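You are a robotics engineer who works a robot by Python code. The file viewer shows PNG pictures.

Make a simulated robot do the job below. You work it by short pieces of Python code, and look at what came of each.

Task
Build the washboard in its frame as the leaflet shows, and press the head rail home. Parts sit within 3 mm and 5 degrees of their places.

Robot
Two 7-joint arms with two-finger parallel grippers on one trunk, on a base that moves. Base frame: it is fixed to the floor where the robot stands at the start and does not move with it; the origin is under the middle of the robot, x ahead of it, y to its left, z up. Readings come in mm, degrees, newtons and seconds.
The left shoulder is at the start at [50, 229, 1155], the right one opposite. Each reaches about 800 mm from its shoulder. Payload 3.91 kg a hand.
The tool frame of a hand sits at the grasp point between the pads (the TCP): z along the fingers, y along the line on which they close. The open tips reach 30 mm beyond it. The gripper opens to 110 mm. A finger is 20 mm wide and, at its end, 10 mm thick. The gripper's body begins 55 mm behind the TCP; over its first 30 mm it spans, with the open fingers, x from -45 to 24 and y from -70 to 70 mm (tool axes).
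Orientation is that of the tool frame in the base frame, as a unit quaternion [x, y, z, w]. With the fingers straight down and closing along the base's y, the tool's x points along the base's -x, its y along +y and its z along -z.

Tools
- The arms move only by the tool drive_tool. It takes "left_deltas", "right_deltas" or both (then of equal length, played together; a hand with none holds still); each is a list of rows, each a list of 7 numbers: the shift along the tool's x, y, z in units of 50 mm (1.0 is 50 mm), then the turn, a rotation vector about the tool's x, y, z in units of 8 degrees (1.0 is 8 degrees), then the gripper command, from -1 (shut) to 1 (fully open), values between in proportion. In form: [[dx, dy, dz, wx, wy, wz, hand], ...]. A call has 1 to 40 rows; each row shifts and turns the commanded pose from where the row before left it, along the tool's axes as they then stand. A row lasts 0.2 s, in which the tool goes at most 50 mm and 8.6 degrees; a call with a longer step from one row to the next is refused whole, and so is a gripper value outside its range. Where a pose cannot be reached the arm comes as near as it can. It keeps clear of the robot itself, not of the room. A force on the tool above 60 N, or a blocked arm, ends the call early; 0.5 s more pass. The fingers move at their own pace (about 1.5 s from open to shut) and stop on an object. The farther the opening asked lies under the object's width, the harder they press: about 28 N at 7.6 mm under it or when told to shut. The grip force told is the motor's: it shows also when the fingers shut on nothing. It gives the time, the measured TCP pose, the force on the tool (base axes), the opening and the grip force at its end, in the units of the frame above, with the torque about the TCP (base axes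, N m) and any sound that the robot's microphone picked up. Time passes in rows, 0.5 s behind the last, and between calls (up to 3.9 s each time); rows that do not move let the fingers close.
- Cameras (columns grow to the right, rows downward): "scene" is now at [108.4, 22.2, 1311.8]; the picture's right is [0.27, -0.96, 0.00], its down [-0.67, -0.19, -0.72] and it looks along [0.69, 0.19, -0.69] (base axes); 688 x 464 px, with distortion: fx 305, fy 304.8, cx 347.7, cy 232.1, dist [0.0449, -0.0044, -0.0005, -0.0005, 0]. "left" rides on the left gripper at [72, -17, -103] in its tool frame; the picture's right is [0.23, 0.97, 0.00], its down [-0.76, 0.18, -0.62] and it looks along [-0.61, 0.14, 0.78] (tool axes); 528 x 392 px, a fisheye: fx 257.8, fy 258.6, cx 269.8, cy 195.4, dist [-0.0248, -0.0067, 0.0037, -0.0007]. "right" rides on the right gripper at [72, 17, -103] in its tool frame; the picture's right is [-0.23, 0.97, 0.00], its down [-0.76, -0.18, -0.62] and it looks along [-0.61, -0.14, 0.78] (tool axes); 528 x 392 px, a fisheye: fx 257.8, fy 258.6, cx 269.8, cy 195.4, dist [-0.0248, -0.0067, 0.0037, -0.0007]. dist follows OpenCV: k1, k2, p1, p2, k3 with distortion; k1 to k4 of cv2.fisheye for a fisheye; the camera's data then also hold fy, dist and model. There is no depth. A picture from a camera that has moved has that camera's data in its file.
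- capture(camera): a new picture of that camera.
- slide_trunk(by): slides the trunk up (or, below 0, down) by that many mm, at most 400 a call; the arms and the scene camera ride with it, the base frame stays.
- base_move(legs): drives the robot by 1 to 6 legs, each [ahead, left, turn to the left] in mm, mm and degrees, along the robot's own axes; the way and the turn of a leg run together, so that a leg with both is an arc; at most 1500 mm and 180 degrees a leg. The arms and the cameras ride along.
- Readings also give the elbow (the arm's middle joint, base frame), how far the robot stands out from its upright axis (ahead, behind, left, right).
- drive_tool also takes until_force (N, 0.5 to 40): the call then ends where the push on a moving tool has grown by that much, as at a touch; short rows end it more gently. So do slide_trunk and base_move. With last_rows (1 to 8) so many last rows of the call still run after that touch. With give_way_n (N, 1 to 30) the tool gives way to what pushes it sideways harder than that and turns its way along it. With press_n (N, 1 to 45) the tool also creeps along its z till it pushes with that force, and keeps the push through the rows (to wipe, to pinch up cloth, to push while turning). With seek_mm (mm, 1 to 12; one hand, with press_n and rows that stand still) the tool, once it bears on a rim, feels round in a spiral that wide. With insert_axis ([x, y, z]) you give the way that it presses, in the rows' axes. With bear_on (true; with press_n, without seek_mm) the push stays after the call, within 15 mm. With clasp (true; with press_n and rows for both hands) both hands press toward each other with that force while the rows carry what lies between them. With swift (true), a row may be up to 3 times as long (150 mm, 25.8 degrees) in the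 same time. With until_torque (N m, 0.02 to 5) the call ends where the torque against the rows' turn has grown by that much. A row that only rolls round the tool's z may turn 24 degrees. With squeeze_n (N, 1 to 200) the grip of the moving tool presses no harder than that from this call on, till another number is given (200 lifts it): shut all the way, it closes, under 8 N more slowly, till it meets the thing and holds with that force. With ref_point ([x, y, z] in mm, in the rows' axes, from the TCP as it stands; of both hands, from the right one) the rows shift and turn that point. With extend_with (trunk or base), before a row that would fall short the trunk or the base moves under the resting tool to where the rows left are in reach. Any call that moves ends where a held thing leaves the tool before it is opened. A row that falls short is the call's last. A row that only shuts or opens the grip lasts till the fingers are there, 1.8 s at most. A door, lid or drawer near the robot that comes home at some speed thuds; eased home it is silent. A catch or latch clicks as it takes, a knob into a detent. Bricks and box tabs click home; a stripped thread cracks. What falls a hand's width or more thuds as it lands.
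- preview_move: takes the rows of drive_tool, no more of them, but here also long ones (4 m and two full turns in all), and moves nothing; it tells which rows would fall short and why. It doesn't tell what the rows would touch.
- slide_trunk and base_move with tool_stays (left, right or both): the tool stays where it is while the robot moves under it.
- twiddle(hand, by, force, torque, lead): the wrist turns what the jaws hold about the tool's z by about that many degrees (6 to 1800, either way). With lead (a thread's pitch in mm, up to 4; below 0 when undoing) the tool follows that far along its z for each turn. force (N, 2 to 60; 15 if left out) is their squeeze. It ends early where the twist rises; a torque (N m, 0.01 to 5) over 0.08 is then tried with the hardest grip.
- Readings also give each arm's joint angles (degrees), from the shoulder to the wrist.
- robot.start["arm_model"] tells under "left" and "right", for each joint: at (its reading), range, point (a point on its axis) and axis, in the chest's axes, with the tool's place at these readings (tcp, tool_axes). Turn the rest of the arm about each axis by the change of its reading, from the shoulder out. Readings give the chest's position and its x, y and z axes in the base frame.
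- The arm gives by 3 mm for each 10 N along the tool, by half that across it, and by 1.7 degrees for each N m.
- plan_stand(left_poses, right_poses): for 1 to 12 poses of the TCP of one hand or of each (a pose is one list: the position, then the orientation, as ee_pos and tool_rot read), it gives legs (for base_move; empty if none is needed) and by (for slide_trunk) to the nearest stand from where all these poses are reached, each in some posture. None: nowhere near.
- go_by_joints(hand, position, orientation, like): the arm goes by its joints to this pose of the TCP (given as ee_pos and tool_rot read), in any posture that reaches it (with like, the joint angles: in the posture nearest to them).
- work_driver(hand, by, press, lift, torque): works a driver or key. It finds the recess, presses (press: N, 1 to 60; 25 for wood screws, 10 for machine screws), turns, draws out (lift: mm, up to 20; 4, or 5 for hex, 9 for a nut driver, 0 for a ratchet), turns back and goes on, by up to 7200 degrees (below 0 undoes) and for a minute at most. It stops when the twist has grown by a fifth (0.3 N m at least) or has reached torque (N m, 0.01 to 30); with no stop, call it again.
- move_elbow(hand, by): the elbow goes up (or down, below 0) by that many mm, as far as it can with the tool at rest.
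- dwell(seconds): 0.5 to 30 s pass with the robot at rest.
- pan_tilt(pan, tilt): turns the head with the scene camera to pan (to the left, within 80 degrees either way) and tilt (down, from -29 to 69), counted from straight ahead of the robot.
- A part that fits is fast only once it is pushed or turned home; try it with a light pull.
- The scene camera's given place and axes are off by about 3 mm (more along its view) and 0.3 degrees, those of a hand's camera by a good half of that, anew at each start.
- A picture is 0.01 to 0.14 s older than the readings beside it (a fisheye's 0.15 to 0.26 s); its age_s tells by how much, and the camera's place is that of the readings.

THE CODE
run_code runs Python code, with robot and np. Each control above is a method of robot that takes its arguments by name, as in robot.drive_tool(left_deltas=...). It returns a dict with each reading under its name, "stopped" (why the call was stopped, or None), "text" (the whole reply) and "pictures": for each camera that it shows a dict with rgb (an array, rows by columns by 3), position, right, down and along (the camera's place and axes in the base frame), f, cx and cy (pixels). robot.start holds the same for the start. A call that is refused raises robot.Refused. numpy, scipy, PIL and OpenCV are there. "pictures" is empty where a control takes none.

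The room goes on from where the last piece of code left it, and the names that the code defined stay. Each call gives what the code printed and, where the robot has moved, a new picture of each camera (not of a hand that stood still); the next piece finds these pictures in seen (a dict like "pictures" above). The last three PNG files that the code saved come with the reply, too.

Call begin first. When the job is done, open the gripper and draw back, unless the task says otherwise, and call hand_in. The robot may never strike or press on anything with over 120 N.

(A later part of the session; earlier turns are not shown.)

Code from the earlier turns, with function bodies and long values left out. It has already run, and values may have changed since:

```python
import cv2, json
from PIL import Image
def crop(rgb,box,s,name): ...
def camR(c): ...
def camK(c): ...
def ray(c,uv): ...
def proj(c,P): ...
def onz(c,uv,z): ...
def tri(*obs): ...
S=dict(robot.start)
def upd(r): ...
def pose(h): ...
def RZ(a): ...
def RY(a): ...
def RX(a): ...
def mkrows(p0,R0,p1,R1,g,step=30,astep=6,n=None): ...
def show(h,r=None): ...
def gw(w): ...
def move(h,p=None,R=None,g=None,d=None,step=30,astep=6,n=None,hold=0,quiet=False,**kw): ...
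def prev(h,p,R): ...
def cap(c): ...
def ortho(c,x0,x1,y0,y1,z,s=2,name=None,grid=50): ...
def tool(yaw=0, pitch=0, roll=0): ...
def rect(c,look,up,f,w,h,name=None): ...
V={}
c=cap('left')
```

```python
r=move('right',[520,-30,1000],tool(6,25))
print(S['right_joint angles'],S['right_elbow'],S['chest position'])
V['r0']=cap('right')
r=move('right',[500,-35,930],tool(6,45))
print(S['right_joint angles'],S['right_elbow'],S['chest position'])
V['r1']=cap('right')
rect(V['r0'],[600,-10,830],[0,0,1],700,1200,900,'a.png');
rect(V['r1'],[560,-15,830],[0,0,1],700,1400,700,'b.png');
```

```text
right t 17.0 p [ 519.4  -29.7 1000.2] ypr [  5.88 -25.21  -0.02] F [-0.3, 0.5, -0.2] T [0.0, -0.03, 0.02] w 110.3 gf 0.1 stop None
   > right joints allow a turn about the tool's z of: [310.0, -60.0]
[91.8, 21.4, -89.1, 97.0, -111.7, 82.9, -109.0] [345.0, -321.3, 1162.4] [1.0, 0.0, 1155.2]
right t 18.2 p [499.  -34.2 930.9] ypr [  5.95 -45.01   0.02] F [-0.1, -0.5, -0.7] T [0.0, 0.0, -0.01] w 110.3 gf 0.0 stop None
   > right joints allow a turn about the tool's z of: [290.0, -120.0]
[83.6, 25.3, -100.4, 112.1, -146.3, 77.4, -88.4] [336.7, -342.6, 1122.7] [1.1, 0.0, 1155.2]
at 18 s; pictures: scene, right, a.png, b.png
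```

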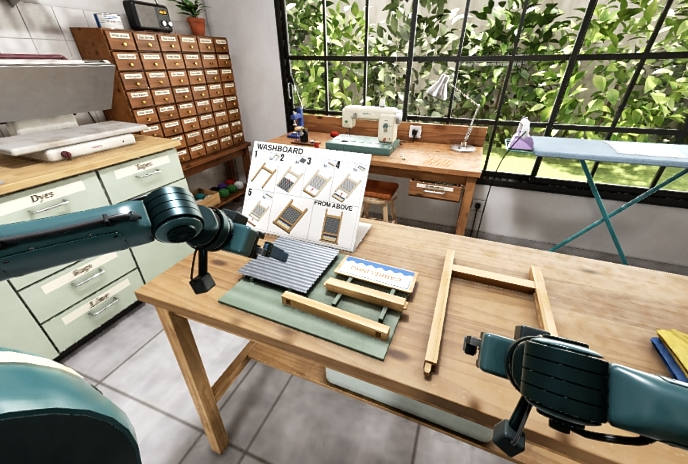

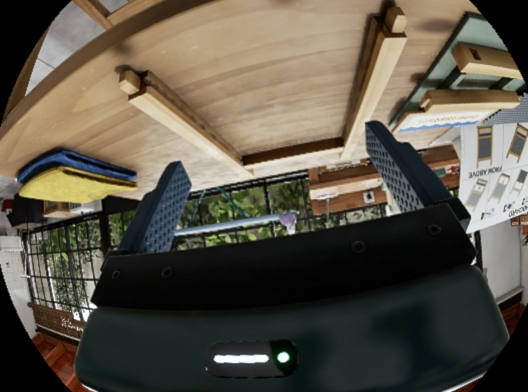

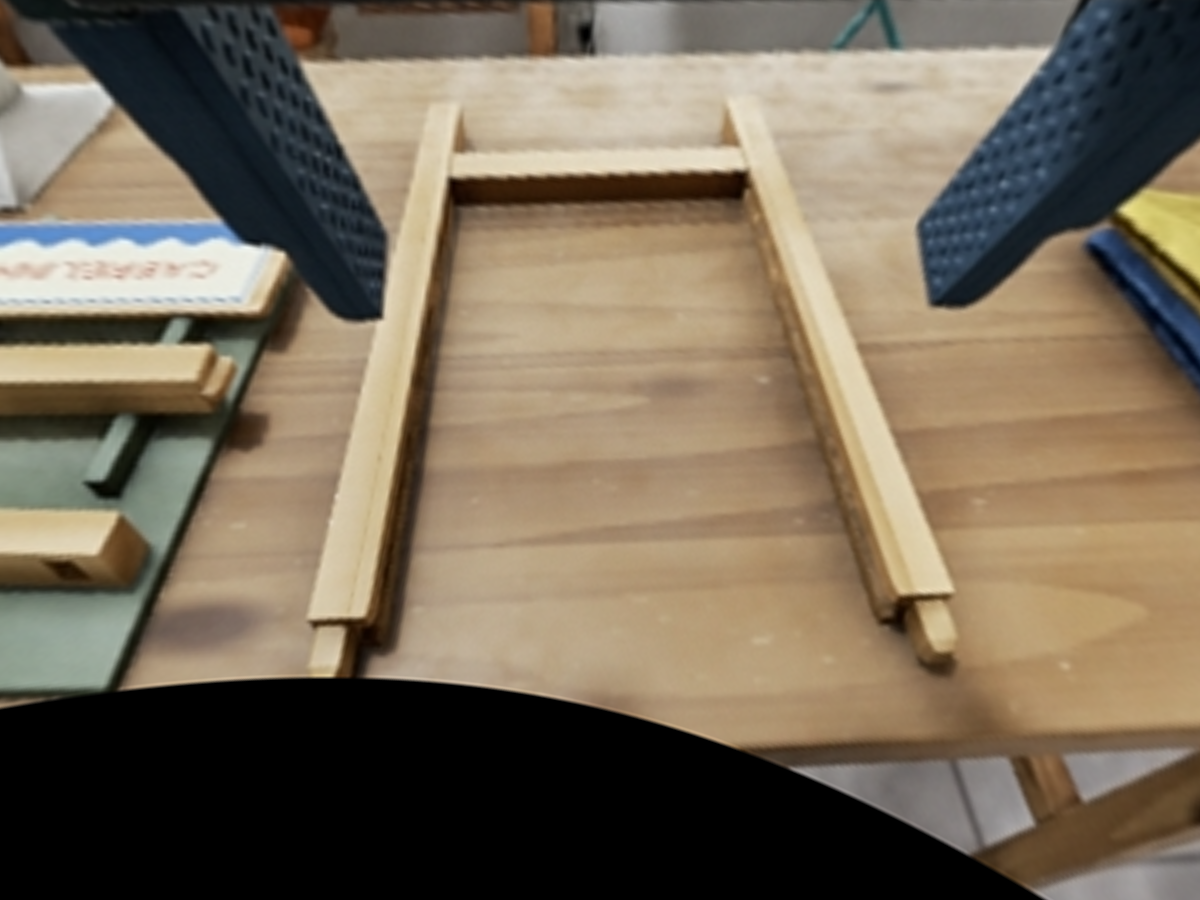

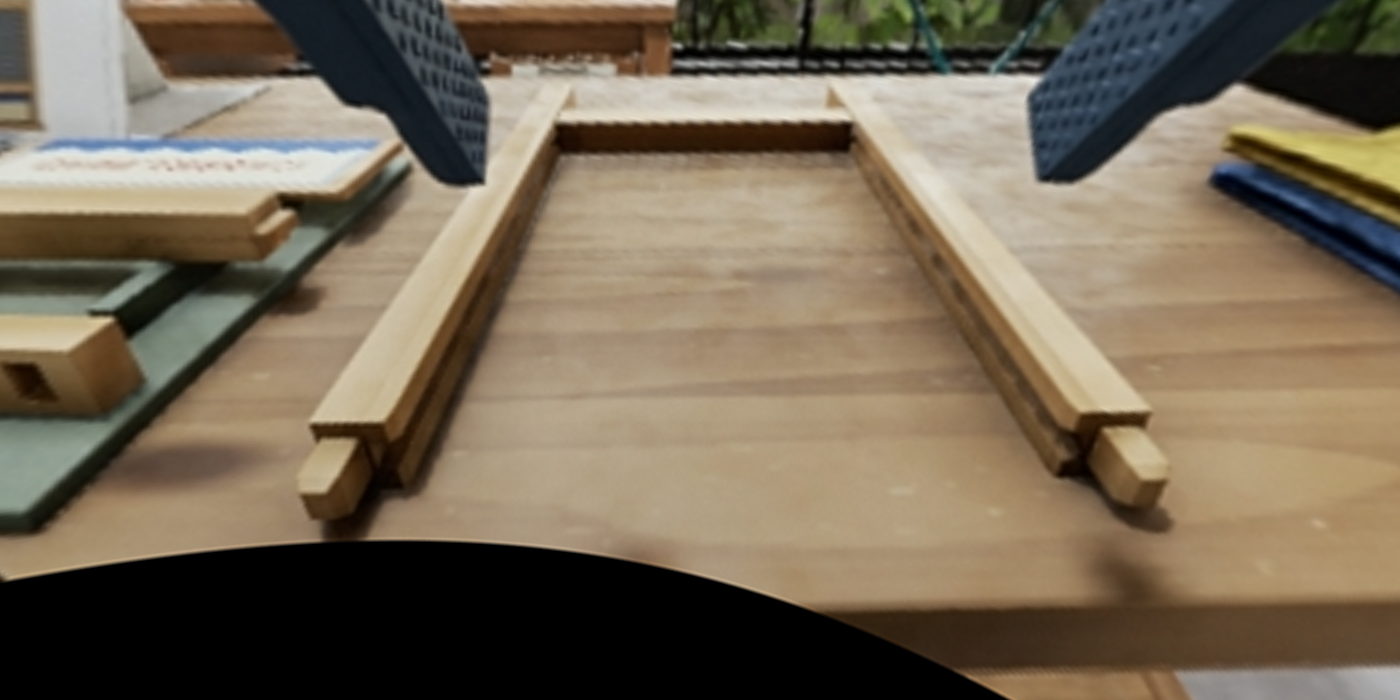

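```python
r=move('right',[520,-30,900],tool(6,68))
print(S['right_joint angles'],S['right_elbow'],S['chest position'])
V['r2']=cap('right')
prev('right',[535,25,895],tool(6,68))
r=move('right',[535,25,895],tool(6,68))
print(S['right_joint angles'],S['right_elbow'],S['chest position'])
V['r3']=cap('right')
rect(V['r2'],[560,-15,835],[0,0,1],600,1400,500,'a.png');
rect(V['r3'],[515,82,835],[0,0,1],1500,1000,700,'b.png');
print(V['r2']['position'],V['r3']['position'])
```

```text
right t 19.6 p [520.  -31.2 898.3] ypr [  6.53 -67.95  -0.25] F [0.2, -1.2, 0.4] T [-0.01, -0.02, 0.02] w 110.3 gf 0.0 stop None
   > right joints allow a turn about the tool's z of: [210.0, -140.0]
[105.5, -0.1, -144.9, 108.2, -163.8, 73.6, -35.3] [354.8, -216.5, 1216.7] [0.3, -0.7, 1152.6]
every row is in reach
right t 20.4 p [535.5  26.2 894.5] ypr [  5.92 -67.79  -0.39] F [-0.4, 0.3, -0.4] T [0.0, -0.01, -0.02] w 110.3 gf 0.1 stop None
   > right joints allow a turn about the tool's z of: [220.0, -140.0]
[102.1, -7.7, -141.3, 97.1, -157.1, 71.3, -39.4] [352.1, -174.7, 1203.2] [0.2, -0.1, 1154.6]
[395.7 -27.  870.5] [410.6  30.6 865.5]
at 20 s; pictures: scene, right, a.png, b.png
```

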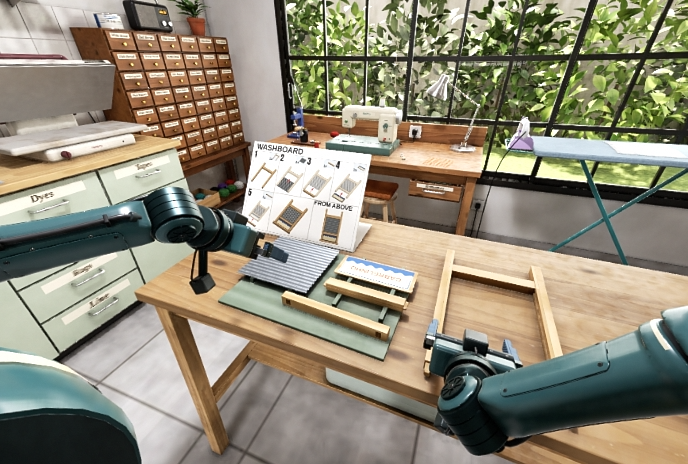

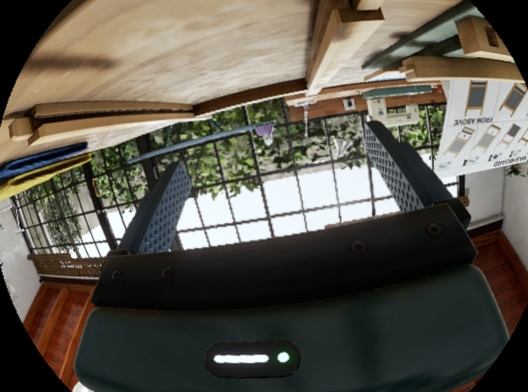

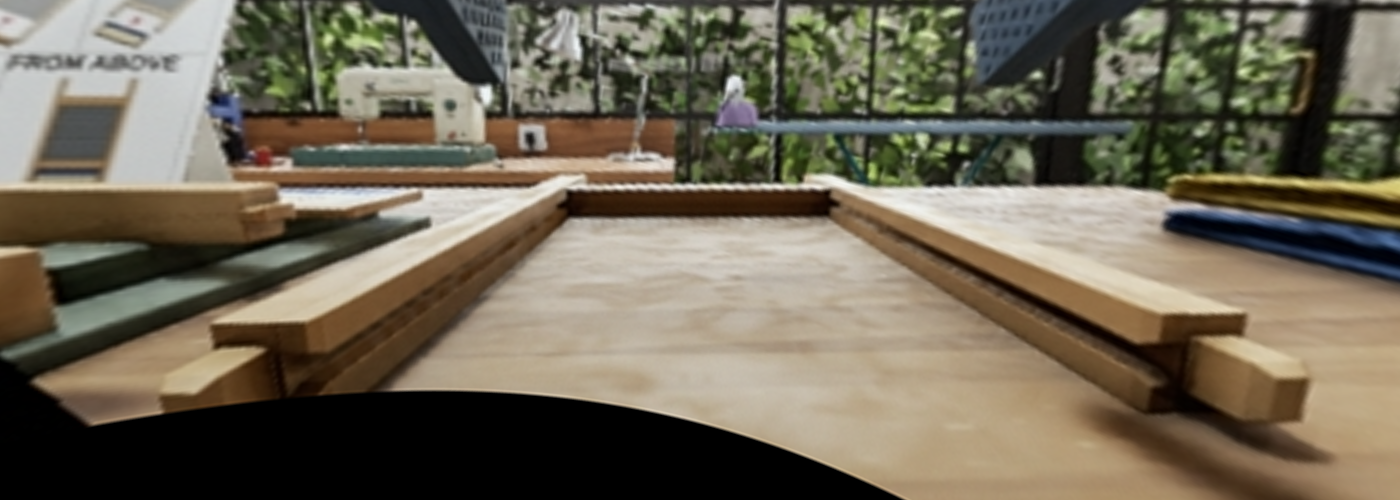

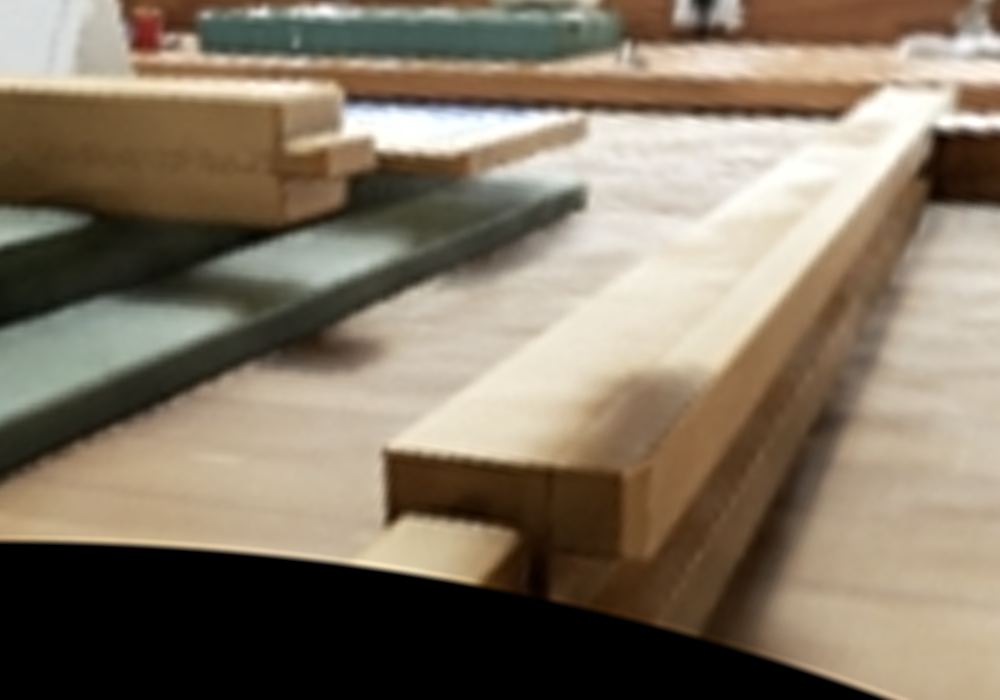

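```python
def rect(c,look,f,w,h,name=None,up=(0,0,1),gain=1.0,ticks=True):
    a=np.array(look,float)-c['position']; a/=np.linalg.norm(a)
    r_=np.cross(a,up); r_/=np.linalg.norm(r_); d=np.cross(a,r_)
    U,W=np.meshgrid(np.arange(w)-w/2,np.arange(h)-h/2)
    P=c['position']+(a*f+U[...,None]*r_+W[...,None]*d).reshape(-1,3)
    uv=proj(c,P).reshape(h,w,2).astype(np.float32)
    im=cv2.remap(c['rgb'],uv[...,0],uv[...,1],cv2.INTER_CUBIC)
    if gain!=1: im=(255*(im/255.)**(1/gain)).astype(np.uint8)
    pc=dict(position=c['position'],right=r_,down=d,along=a,f=f,fy=f,cx=w/2,cy=h/2,dist=np.zeros(5),model='radial',rgb=im)
    if name: Image.fromarray(im).save(name)
    return pc
r=move('right',[522,25,900],tool(6,52))
V['r4']=cap('right')
r=move('right',[532,-90,900],tool(6,52))
V['r5']=cap('right')
A4=rect(V['r4'],[515,82,832],1800,1000,800,'a.png',gain=1.4)
A5=rect(V['r5'],[535,-125,832],1800,1000,800,'b.png',gain=1.4)
print(V['r4']['position'],V['r5']['position'])
```

```text
right t 21.3 p [521.6  23.3 900.8] ypr [  5.99 -52.05   0.01] F [0.4, 0.1, -0.3] T [-0.01, -0.02, 0.03] w 110.3 gf 0.1 stop None
   > right joints allow a turn about the tool's z of: [260.0, -130.0]
right t 22.6 p [531.9 -89.7 899.1] ypr [  6.25 -52.16   0.  ] F [-0.3, 0.5, 0.0] T [-0.03, 0.01, 0.01] w 110.3 gf 0.1 stop None
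   > right joints allow a turn about the tool's z of: [270.0, -120.0]
[393.2  26.1 906.7] [404.9 -86.7 905.4]
at 23 s; pictures: scene, right, a.png, b.png
```

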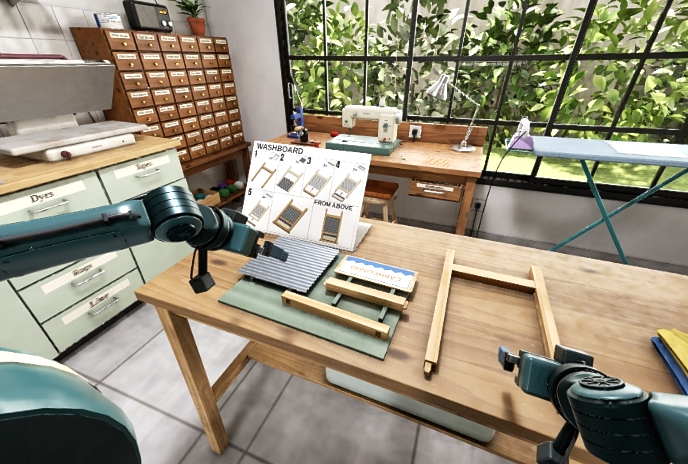

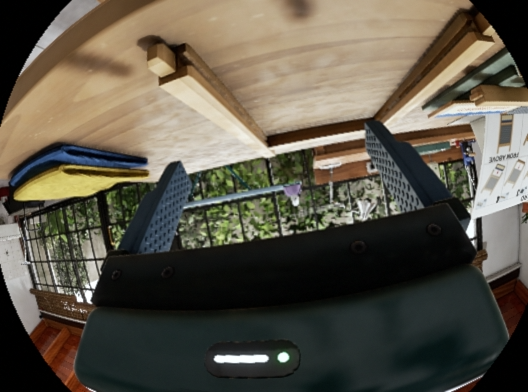

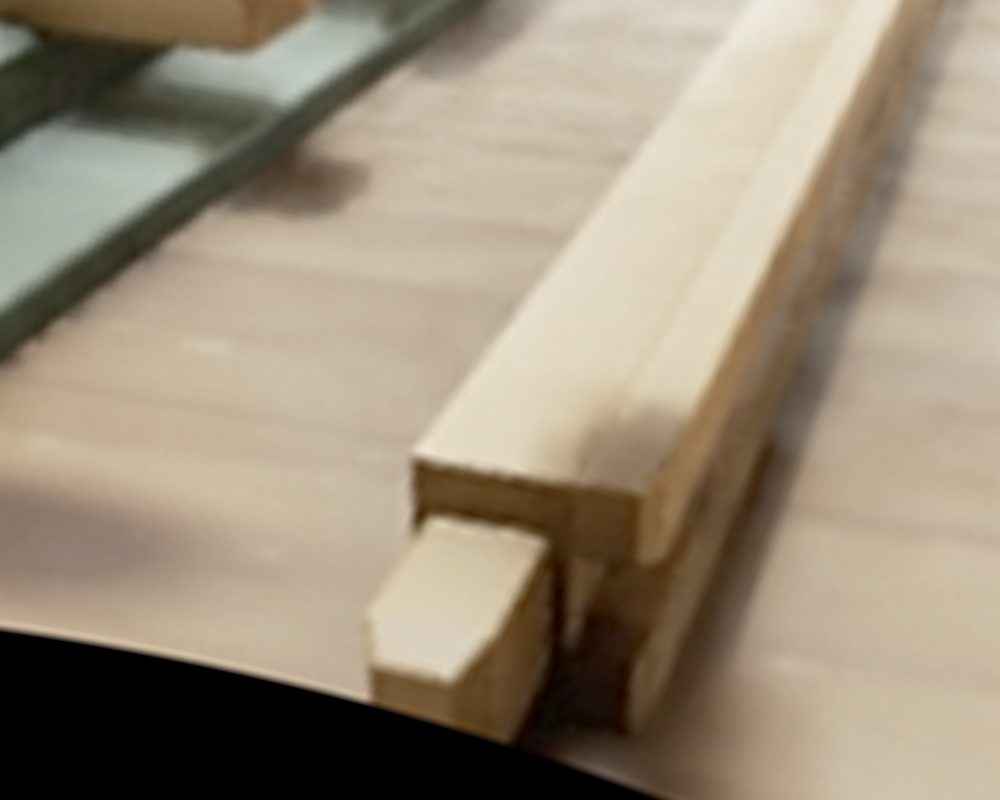

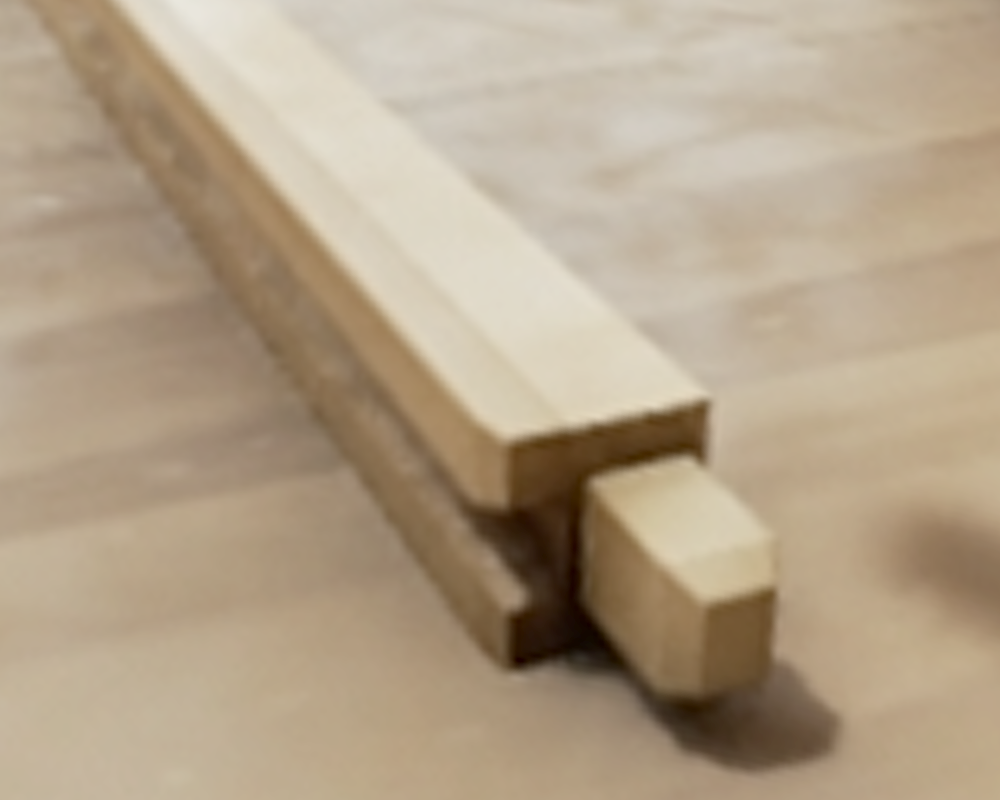

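```python
r=move('right',[520,-120,1020],tool(6,25))
V['r6']=cap('right')
A0=rect(V['r0'],[600,-10,830],700,1200,900);A1=rect(V['r1'],[560,-15,830],700,1400,700)
A2=rect(V['r2'],[560,-15,835],600,1400,500);A3=rect(V['r3'],[515,82,835],1500,1000,700)
LO=tri((A0,(308,621)),(A1,(311,426)),(A2,(212,324)),(A3,(386,451)),(A4,(414,459)));print('LO',LO)
LI=tri((A0,(372,621)),(A1,(386,425)),(A2,(306,322)),(A3,(622,473)),(A4,(640,493)));print('LI',LI)
RI=tri((A0,(897,598)),(A1,(1080,414)),(A2,(1162,313)),(A5,(509,443)));print('RI',RI)
RO=tri((A0,(955,595)),(A1,(1151,412)),(A2,(1245,314)),(A5,(709,400)));print('RO',RO)
print('RIb',tri((A1,(1059,477)),(A2,(1150,412)),(A5,(510,668))))
print('LIb',tri((A1,(405,487)),(A4,(626,733))))
def onvert(c,uv,P):
    d=ray(c,uv);o=c['position'];t=np.dot(P[:2]-o[:2],d[:2])/np.dot(d[:2],d[:2]);return o+t*d
for uv in[(640,493),(637,563),(626,675),(626,733)]:print(onvert(A4,uv,LI[0]))
for uv in[(509,443),(509,512),(510,612),(510,668)]:print(onvert(A5,uv,RI[0]))
```

```text
right t 24.1 p [ 519.7 -120.8 1021.8] ypr [  6.13 -24.67   0.42] F [0.3, 0.0, -0.5] T [0.01, 0.02, -0.04] w 110.3 gf 0.0 stop None
   > right joints allow a turn about the tool's z of: [280.0, -50.0]
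LO (array([515.63,  91.46, 825.23]), [1.5, 5.6, 3.0, 17.8, 18.9])
LI (array([516.86,  69.74, 826.04]), [6.7, 5.8, 3.2, 27.1, 12.3])
RI (array([ 540.18, -126.49,  825.63]), [3.4, 4.5, 2.2, 13.1])
RO (array([ 543.42, -147.81,  825.1 ]), [1.1, 5.1, 2.1, 9.3])
RIb (array([ 541.28, -128.12,  799.89]), [5.1, 3.4, 12.4])
LIb (array([519.78,  71.33, 798.68]), [7.2, 23.6])
[516.88  69.69 824.81]
[516.88  69.68 817.59]
[516.7   70.19 805.29]
[516.78  69.97 798.58]
[ 539.94 -127.3   824.67]
[ 539.93 -127.32  817.35]
[ 539.9  -127.43  806.15]
[ 539.89 -127.45  799.56]
at 24 s; pictures: scene, right
```

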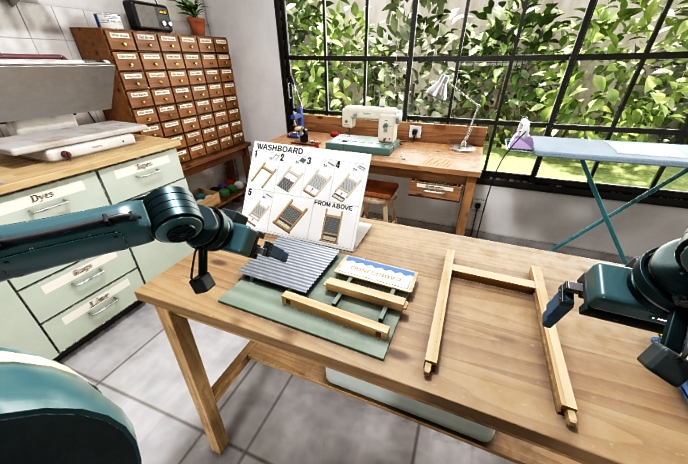

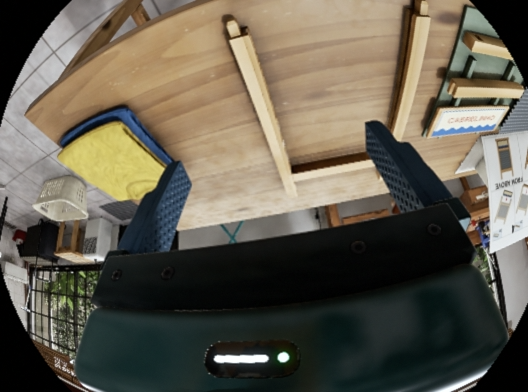

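```python
def look(h,name,p=None,R=None,**kw):
    if p is not None or R is not None: move(h,p,R,**kw)
    upd(robot.dwell(seconds=0.6))
    V[name]=cap(h); return V[name]
YAW=6.8
prev('left',[520,520,885],tool(YAW,58))
look('left','l4',[520,520,885],tool(YAW,58))
look('left','l5',[540,460,920],tool(YAW,40))
B4=rect(V['l4'],[540,490,815],700,1400,700,'a.png',gain=1.5)
B5=rect(V['l5'],[560,480,815],700,1400,800,'b.png',gain=1.5)
print(V['l4']['position'],V['l5']['position'])
```

```text
every row is in reach
left t 25.8 p [520.4 521.2 884.9] ypr [  6.83 -58.1   -0.25] F [-0.3, 0.9, -0.6] T [-0.02, 0.0, -0.01] w 110.1 gf 0.0 stop None
   > left joints allow a turn about the tool's z of: [360.0, -60.0]
left t 27.7 p [538.1 463.1 921.4] ypr [  6.89 -39.96   0.18] F [0.0, 0.2, 0.1] T [-0.06, 0.0, 0.02] w 110.1 gf 0.0 stop None
   > left joints allow a turn about the tool's z of: [360.0, -120.0]
[396.9 489.2 878.5] [420.3 428.9 953.8]
at 28 s; pictures: scene, left, a.png, b.png
```

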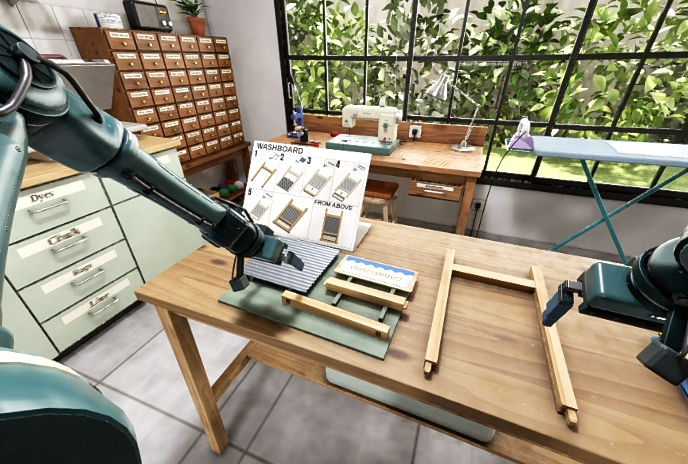

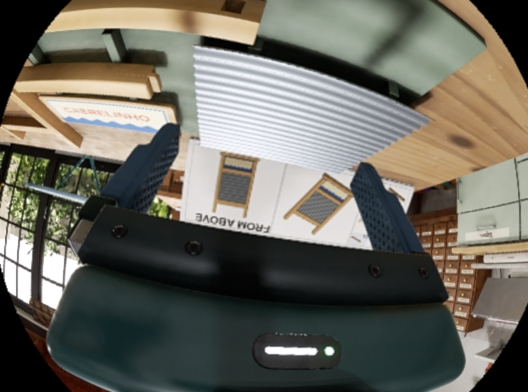

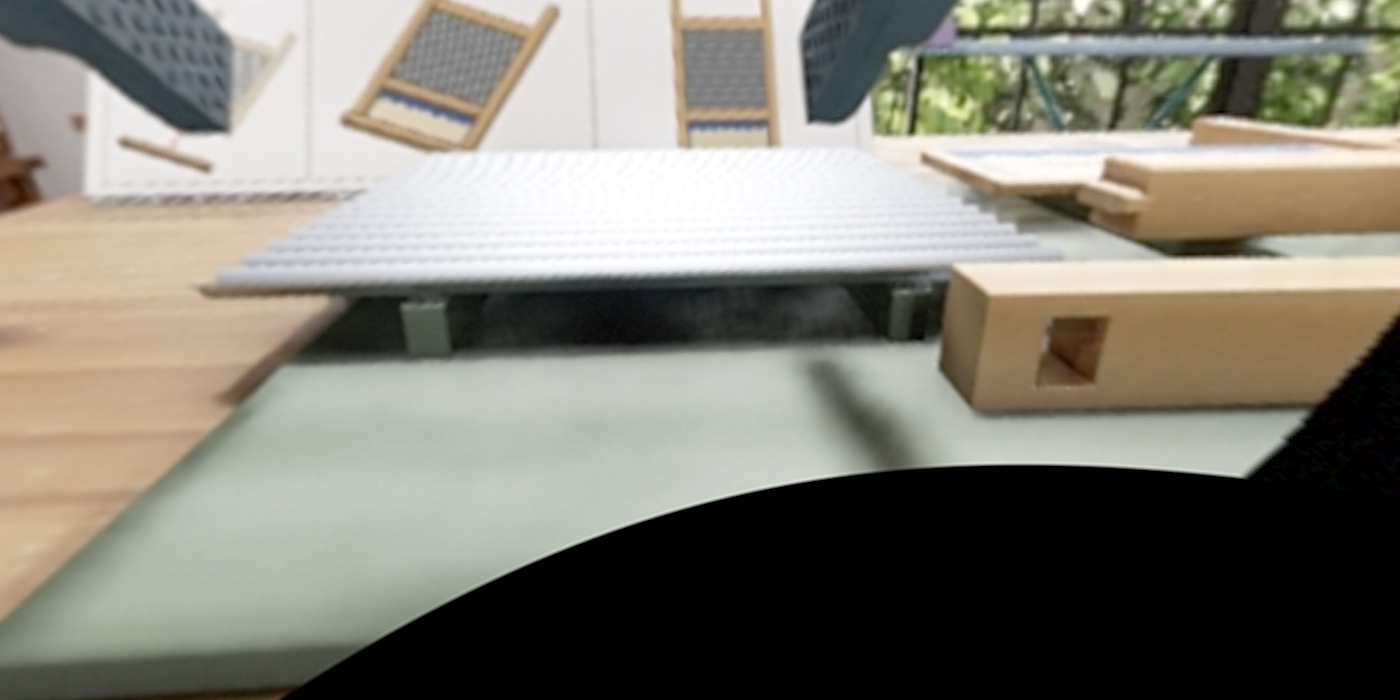

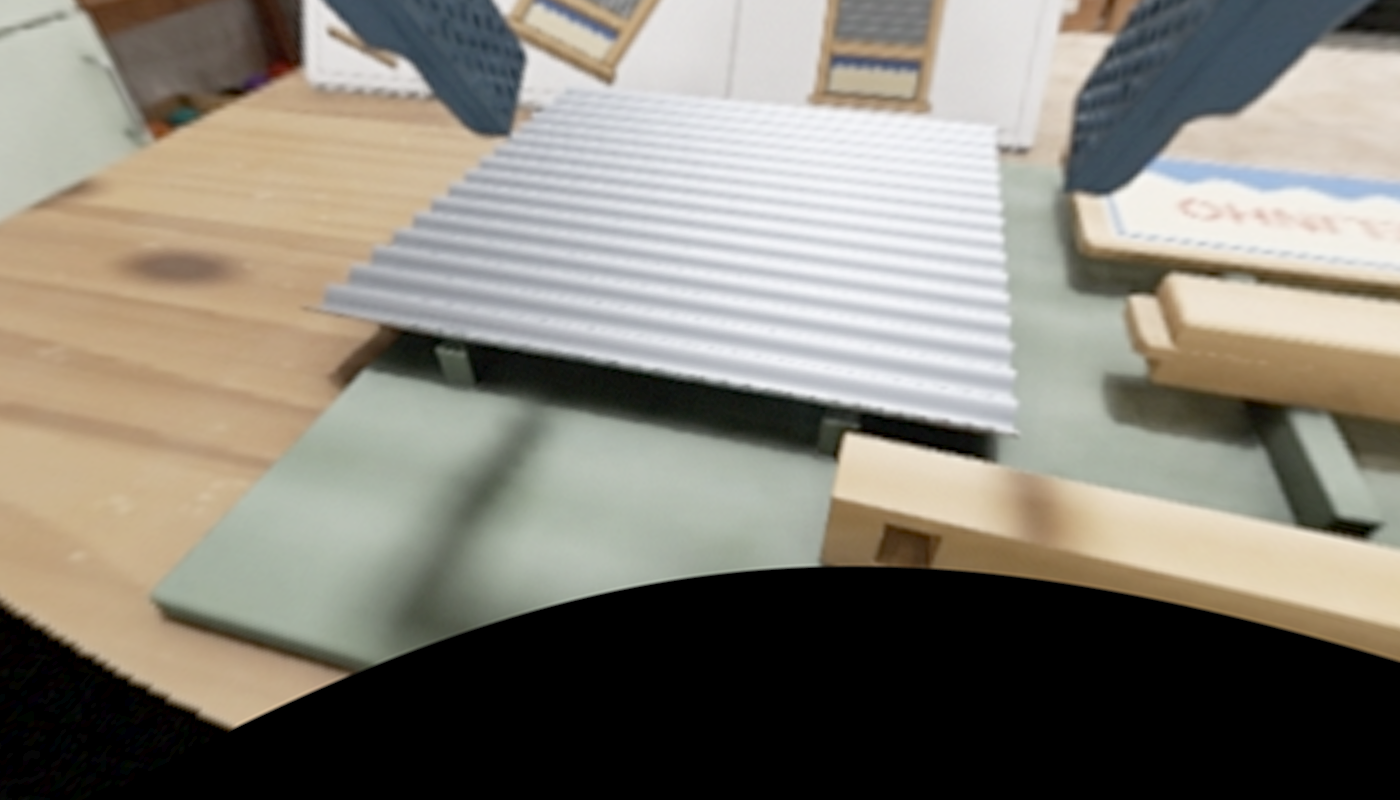

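```python
B1=rect(V['l1'],[600,450,840],700,1400,700);B2=rect(V['l2'],[600,440,850],700,1400,500)
for n,o in dict(
 sNL=[(B4,(197,288)),(B5,(306,307)),(B1,(222,454))],
 sNR=[(B5,(1019,434)),(B1,(861,431))],
 sFL=[(B4,(427,152)),(B5,(565,89)),(B1,(405,272))],
 sFR=[(B4,(866,149)),(B5,(997,126)),(B1,(771,265))],
 bLbl=[(B4,(408,357)),(B5,(445,381)),(B1,(366,500))],
 bLbr=[(B4,(452,357)),(B5,(476,387)),(B1,(396,499))],
 bLtl=[(B4,(402,305)),(B5,(437,346)),(B1,(361,463))],
 bRbl=[(B4,(888,340)),(B5,(818,450)),(B1,(720,482))],
 hNLt=[(B4,(989,294)),(B5,(833,497)),(B1,(750,478)),(B2,(694,322))],
 hFLt=[(B4,(951,265)),(B5,(846,432)),(B1,(745,445))],
 hNLb=[(B4,(978,411)),(B2,(695,416))]).items(): print(n,tri(*o))
print(onz(B5,(153,598),806))
print(S['left_joint angles'],S['left_elbow'])
```

```text
sNL (array([543.07, 600.12, 828.61]), [4.0, 4.9, 6.6])
sNR (array([567.07, 394.69, 824.03]), [0.8, 0.6])
sFL (array([740.94, 620.43, 828.3 ]), [3.8, 3.9, 0.5])
sFR (array([755.64, 410.19, 829.69]), [3.4, 4.6, 0.8])
bLbl (array([545.  , 557.88, 810.6 ]), [1.4, 1.7, 2.6])
bLbr (array([546.84, 548.54, 809.7 ]), [1.2, 0.8, 1.6])
bLtl (array([546.57, 557.88, 823.2 ]), [0.5, 2.1, 2.1])
bRbl (array([556.69, 443.34, 810.26]), [0.9, 1.6, 1.9])
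hNLt (array([522.7 , 434.63, 833.77]), [3.9, 3.5, 1.9, 5.3])
hFLt (array([541.91, 436.03, 833.86]), [1.7, 2.2, 2.8])
hNLb (array([522.85, 433.08, 809.26]), [0.7, 0.5])
[459.7  581.64 806.  ]
[-45.5, 136.4, -2.9, 96.4, 30.6, -7.1, 111.1] [225.0, 444.5, 1294.6]
at 28 s; pictures: none, as the robot has not moved
```

```python
def plane_view(c,O,ex,ey,xr,yr,s,name=None,grid=10,gain=1.0):
    # picture columns along ex, rows along ey
    xs=np.arange(xr[0],xr[1],1/s); ys=np.arange(yr[0],yr[1],1/s)
    X,Y=np.meshgrid(xs,ys)
    P=np.array(O,float)+X.reshape(-1,1)*np.array(ex,float)+Y.reshape(-1,1)*np.array(ey,float)
    uv=proj(c,P).reshape(X.shape+(2,)).astype(np.float32)
    im=cv2.remap(c['rgb'],uv[...,0],uv[...,1],cv2.INTER_CUBIC)
    if gain!=1: im=(255*(im/255.)**(1/gain)).astype(np.uint8)
    im=np.ascontiguousarray(im)
    if grid:
        gx=range(int(np.ceil(xr[0]/grid))*grid,int(xr[1]),grid); gy=range(int(np.ceil(yr[0]/grid))*grid,int(yr[1]),grid)
        for x in gx:
            q=int(round((x-xr[0])*s)); cv2.putText(im,str(x),(q-10,12),0,0.4,(255,0,0),1)
            for y in gy: cv2.drawMarker(im,(q,int(round((y-yr[0])*s))),(255,0,0),cv2.MARKER_CROSS,5,1)
        for y in gy: cv2.putText(im,str(y),(2,int(round((y-yr[0])*s))+4),0,0.4,(255,0,0),1)
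    if name: Image.fromarray(im).save(name)
    return im
p,R=pose('left'); c=V['l5']
plane_view(c,p+R.apply([10,0,0]),R.apply([0,1,0]),R.apply([0,0,1]),(-90,90),(-70,50),7,'a.png',gain=2);
```

```text
at 28 s; pictures: a.png
```

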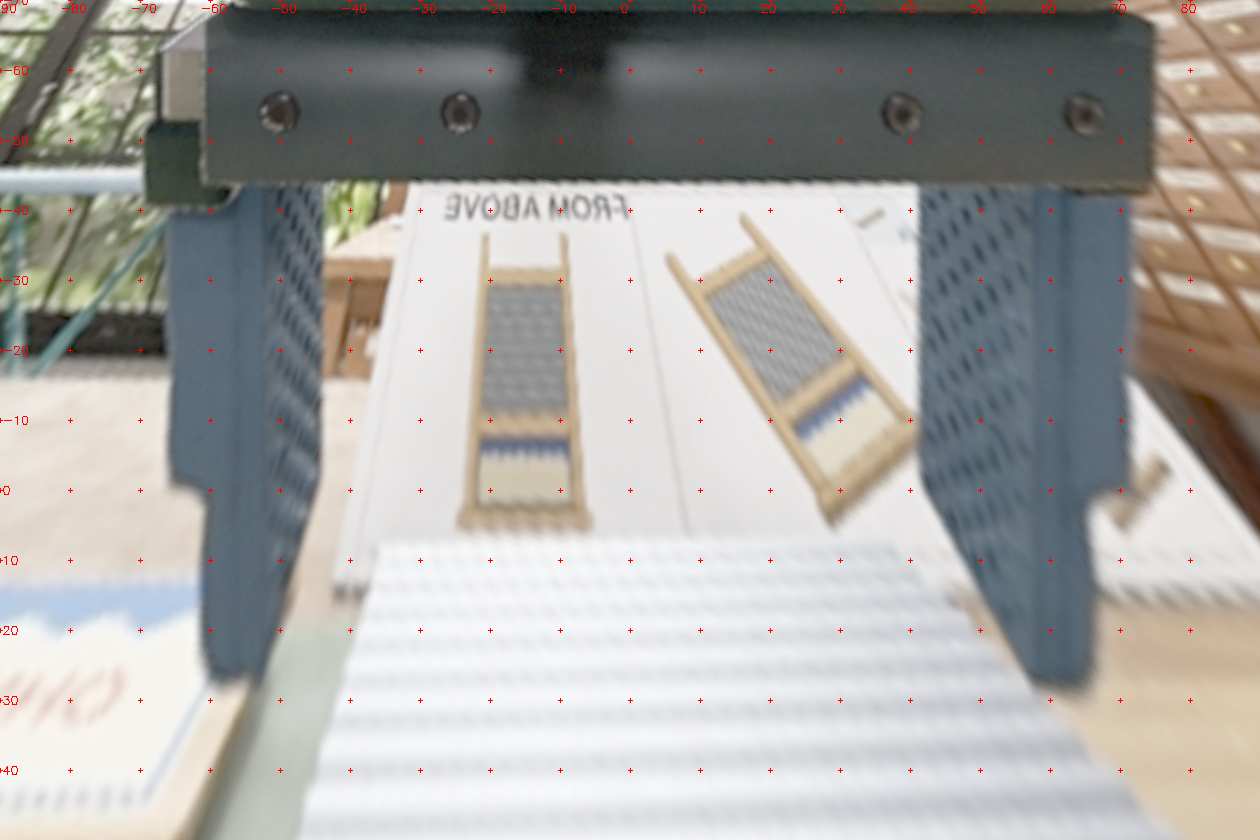

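```python
look('left','l6',[520,420,1000],tool(YAW,30,0))
look('left','l7',[520,400,1000],tool(YAW,25,-45))
look('left','l8',[500,440,990],tool(YAW,30,-90))
print(S['left_joint angles'],S['left_elbow'])
look('left','l9',[560,330,980],tool(YAW,20,0))
print(S['left_joint angles'],S['left_elbow'])
look('left','l10',[520,300,1000],tool(YAW,15,50))
print(S['left_joint angles'],S['left_elbow'])
Image.fromarray(np.vstack([np.hstack([V['l7']['rgb'],V['l8']['rgb']]),np.hstack([V['l9']['rgb'],V['l10']['rgb']])])).save('a.png')
```

```text
left t 30.4 p [519.2 420.7 998.6] ypr [  6.53 -30.19   0.02] F [0.0, -0.2, -0.6] T [0.0, 0.02, -0.01] w 110.1 gf 0.2 stop None
   > left joints allow a turn about the tool's z of: [210.0, -150.0]
left t 33.0 p [ 520.8  399.1 1001.4] ypr [ 54.98 -17.52 -18.3 ] F [-0.5, 1.0, -0.2] T [0.0, 0.01, 0.02] w 110.1 gf 0.0 stop None
   > left joints allow a turn about the tool's z of: [250.0, -100.0]
left t 35.6 p [499.5 441.1 991. ] ypr [ 96.82  -0.08 -30.3 ] F [-0.1, 0.1, 0.5] T [-0.03, -0.03, 0.0] w 110.1 gf 0.0 stop None
   > left joints allow a turn about the tool's z of: [300.0, -80.0]
[-27.3, 125.6, 2.7, 103.8, 96.8, -31.0, 127.7] [151.4, 480.2, 1304.8]
left t 39.7 p [560.6 329.9 978.5] ypr [  6.67 -19.59  -0.22] F [-0.2, -0.4, -0.3] T [0.01, 0.0, 0.01] w 110.1 gf 0.1 stop None
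   > left joints allow a turn about the tool's z of: [210.0, -130.0]
[-51.3, 138.5, 30.3, 91.0, 107.1, -45.9, 41.6] [247.9, 426.1, 1290.4]
left t 42.6 p [ 518.7  299.9 1000.6] ypr [-44.32  -9.35  11.89] F [0.2, 0.4, 0.1] T [0.0, 0.01, -0.02] w 110.1 gf 0.1 stop None
   > left joints allow a turn about the tool's z of: [170.0, -180.0]
[-47.7, 136.1, 35.0, 99.1, 105.6, -55.2, -2.6] [233.1, 435.8, 1298.6]
at 43 s; pictures: scene, left, a.png
```

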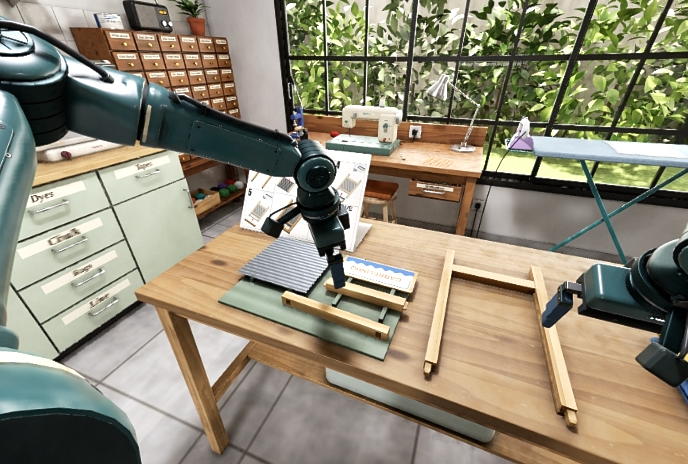

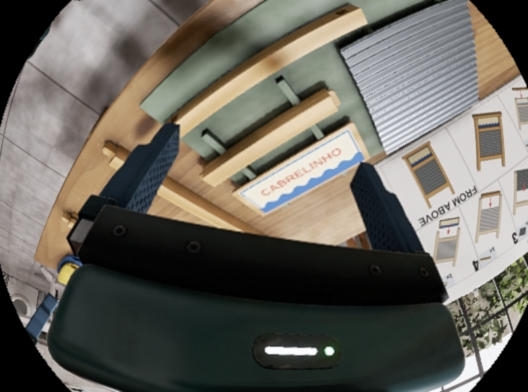

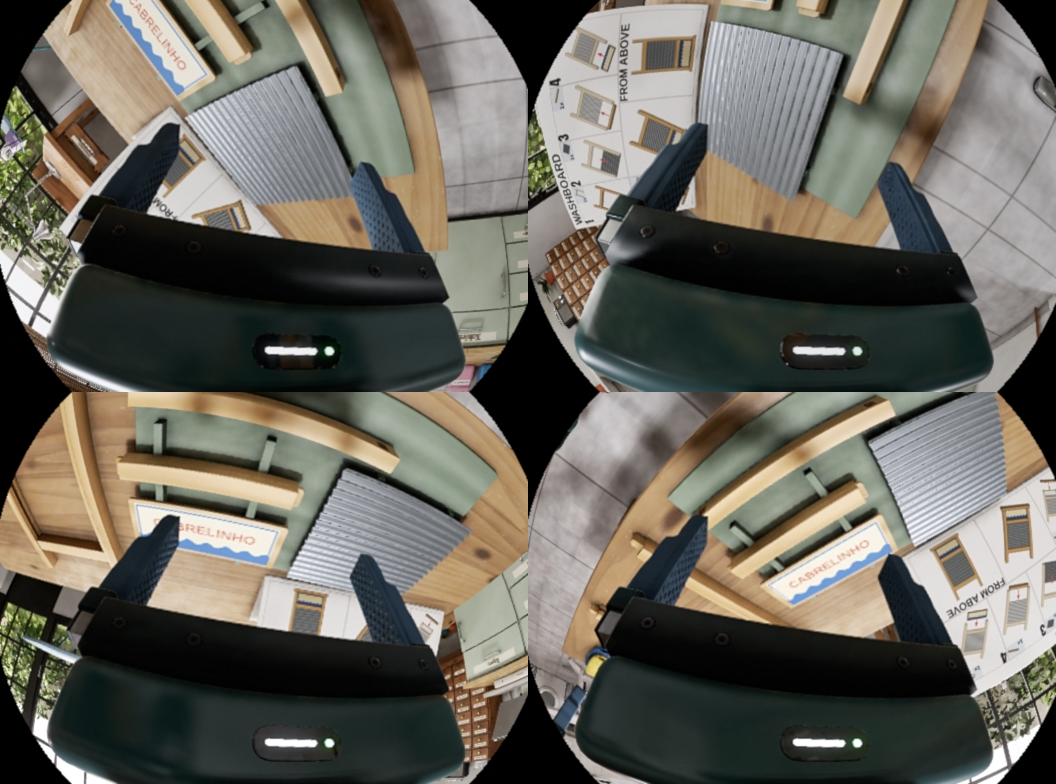

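```python
look('left','l11',[430,560,1020],tool(YAW,35,0))
look('right','r7',[560,-30,990],tool(YAW,20,0))
look('right','r8',[540,60,1000],tool(YAW,20,-45))
print(S['right_joint angles'],S['right_elbow'])
look('right','r9',[520,120,1000],tool(YAW,20,0))
look('right','r10',[520,60,1000],tool(YAW,20,50))
look('right','r11',[520,-60,1000],tool(YAW,15,90))
print(S['right_joint angles'],S['right_elbow'])
look('right','r12',[480,-200,1020],tool(YAW,30,0))
V['s1']=cap('scene')
upd(robot.pan_tilt(pan=10,tilt=45));upd(robot.dwell(seconds=0.6));V['s2']=cap('scene')
upd(robot.pan_tilt(pan=40,tilt=50));upd(robot.dwell(seconds=0.6));V['s3']=cap('scene')
upd(robot.pan_tilt(pan=15,tilt=40));upd(robot.dwell(seconds=0.6));V['s4']=cap('scene')
Image.fromarray(np.vstack([np.hstack([V['r7']['rgb'],V['r8']['rgb']]),np.hstack([V['r9']['rgb'],V['r10']['rgb']])])).save('a.png')
```

```text
left t 45.6 p [ 428.9  558.7 1018.1] ypr [  7.11 -34.96  -0.44] F [0.1, -0.1, -0.4] T [-0.01, 0.02, -0.04] w 110.1 gf 0.1 stop None
   > left joints allow a turn about the tool's z of: [180.0, -200.0]
right t 47.5 p [560.8 -31.4 990.1] ypr [  6.5  -19.86   0.14] F [-0.1, -0.3, -0.2] T [-0.04, -0.02, 0.01] w 110.3 gf 0.0 stop None
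   > right joints allow a turn about the tool's z of: [300.0, -50.0]
right t 50.1 p [541.4  60.3 999.4] ypr [ 53.92 -14.1  -14.71] F [-0.7, -0.4, -0.5] T [-0.02, 0.01, -0.02] w 110.3 gf 0.0 stop None
   > right joints allow a turn about the tool's z of: [340.0, -10.0]
[108.8, -0.5, -112.9, 73.8, -83.9, 65.4, -158.4] [349.2, -207.9, 1250.6]
right t 52.6 p [ 521.2  120.9 1000.2] ypr [  6.43 -19.71  -0.19] F [0.5, -0.2, 0.8] T [-0.01, 0.03, -0.02] w 110.3 gf 0.0 stop None
   > right joints allow a turn about the tool's z of: [290.0, -60.0]
right t 55.3 p [ 519.3   59.5 1000.1] ypr [-44.73 -13.02  15.86] F [0.5, 0.1, 0.4] T [0.0, 0.0, 0.04] w 110.3 gf 0.0 stop None
   > right joints allow a turn about the tool's z of: [250.0, -110.0]
right t 57.8 p [ 520.5  -59.9 1000.1] ypr [-83.36   0.1   15.15] F [0.0, 0.1, -0.1] T [0.03, 0.0, 0.0] w 110.3 gf 0.1 stop None
   > right joints allow a turn about the tool's z of: [210.0, -140.0]
[117.3, 17.7, -121.6, 92.0, -77.1, 60.7, -29.0] [321.1, -309.4, 1284.6]
right t 61.9 p [ 479.7 -201.7 1019.5] ypr [  6.77 -29.99   0.44] F [0.1, -0.3, 0.2] T [-0.02, -0.01, -0.02] w 110.3 gf 0.1 stop None
   > right joints allow a turn about the tool's z of: [290.0, -60.0]
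at 68 s; pictures: scene, right, left, a.png
```

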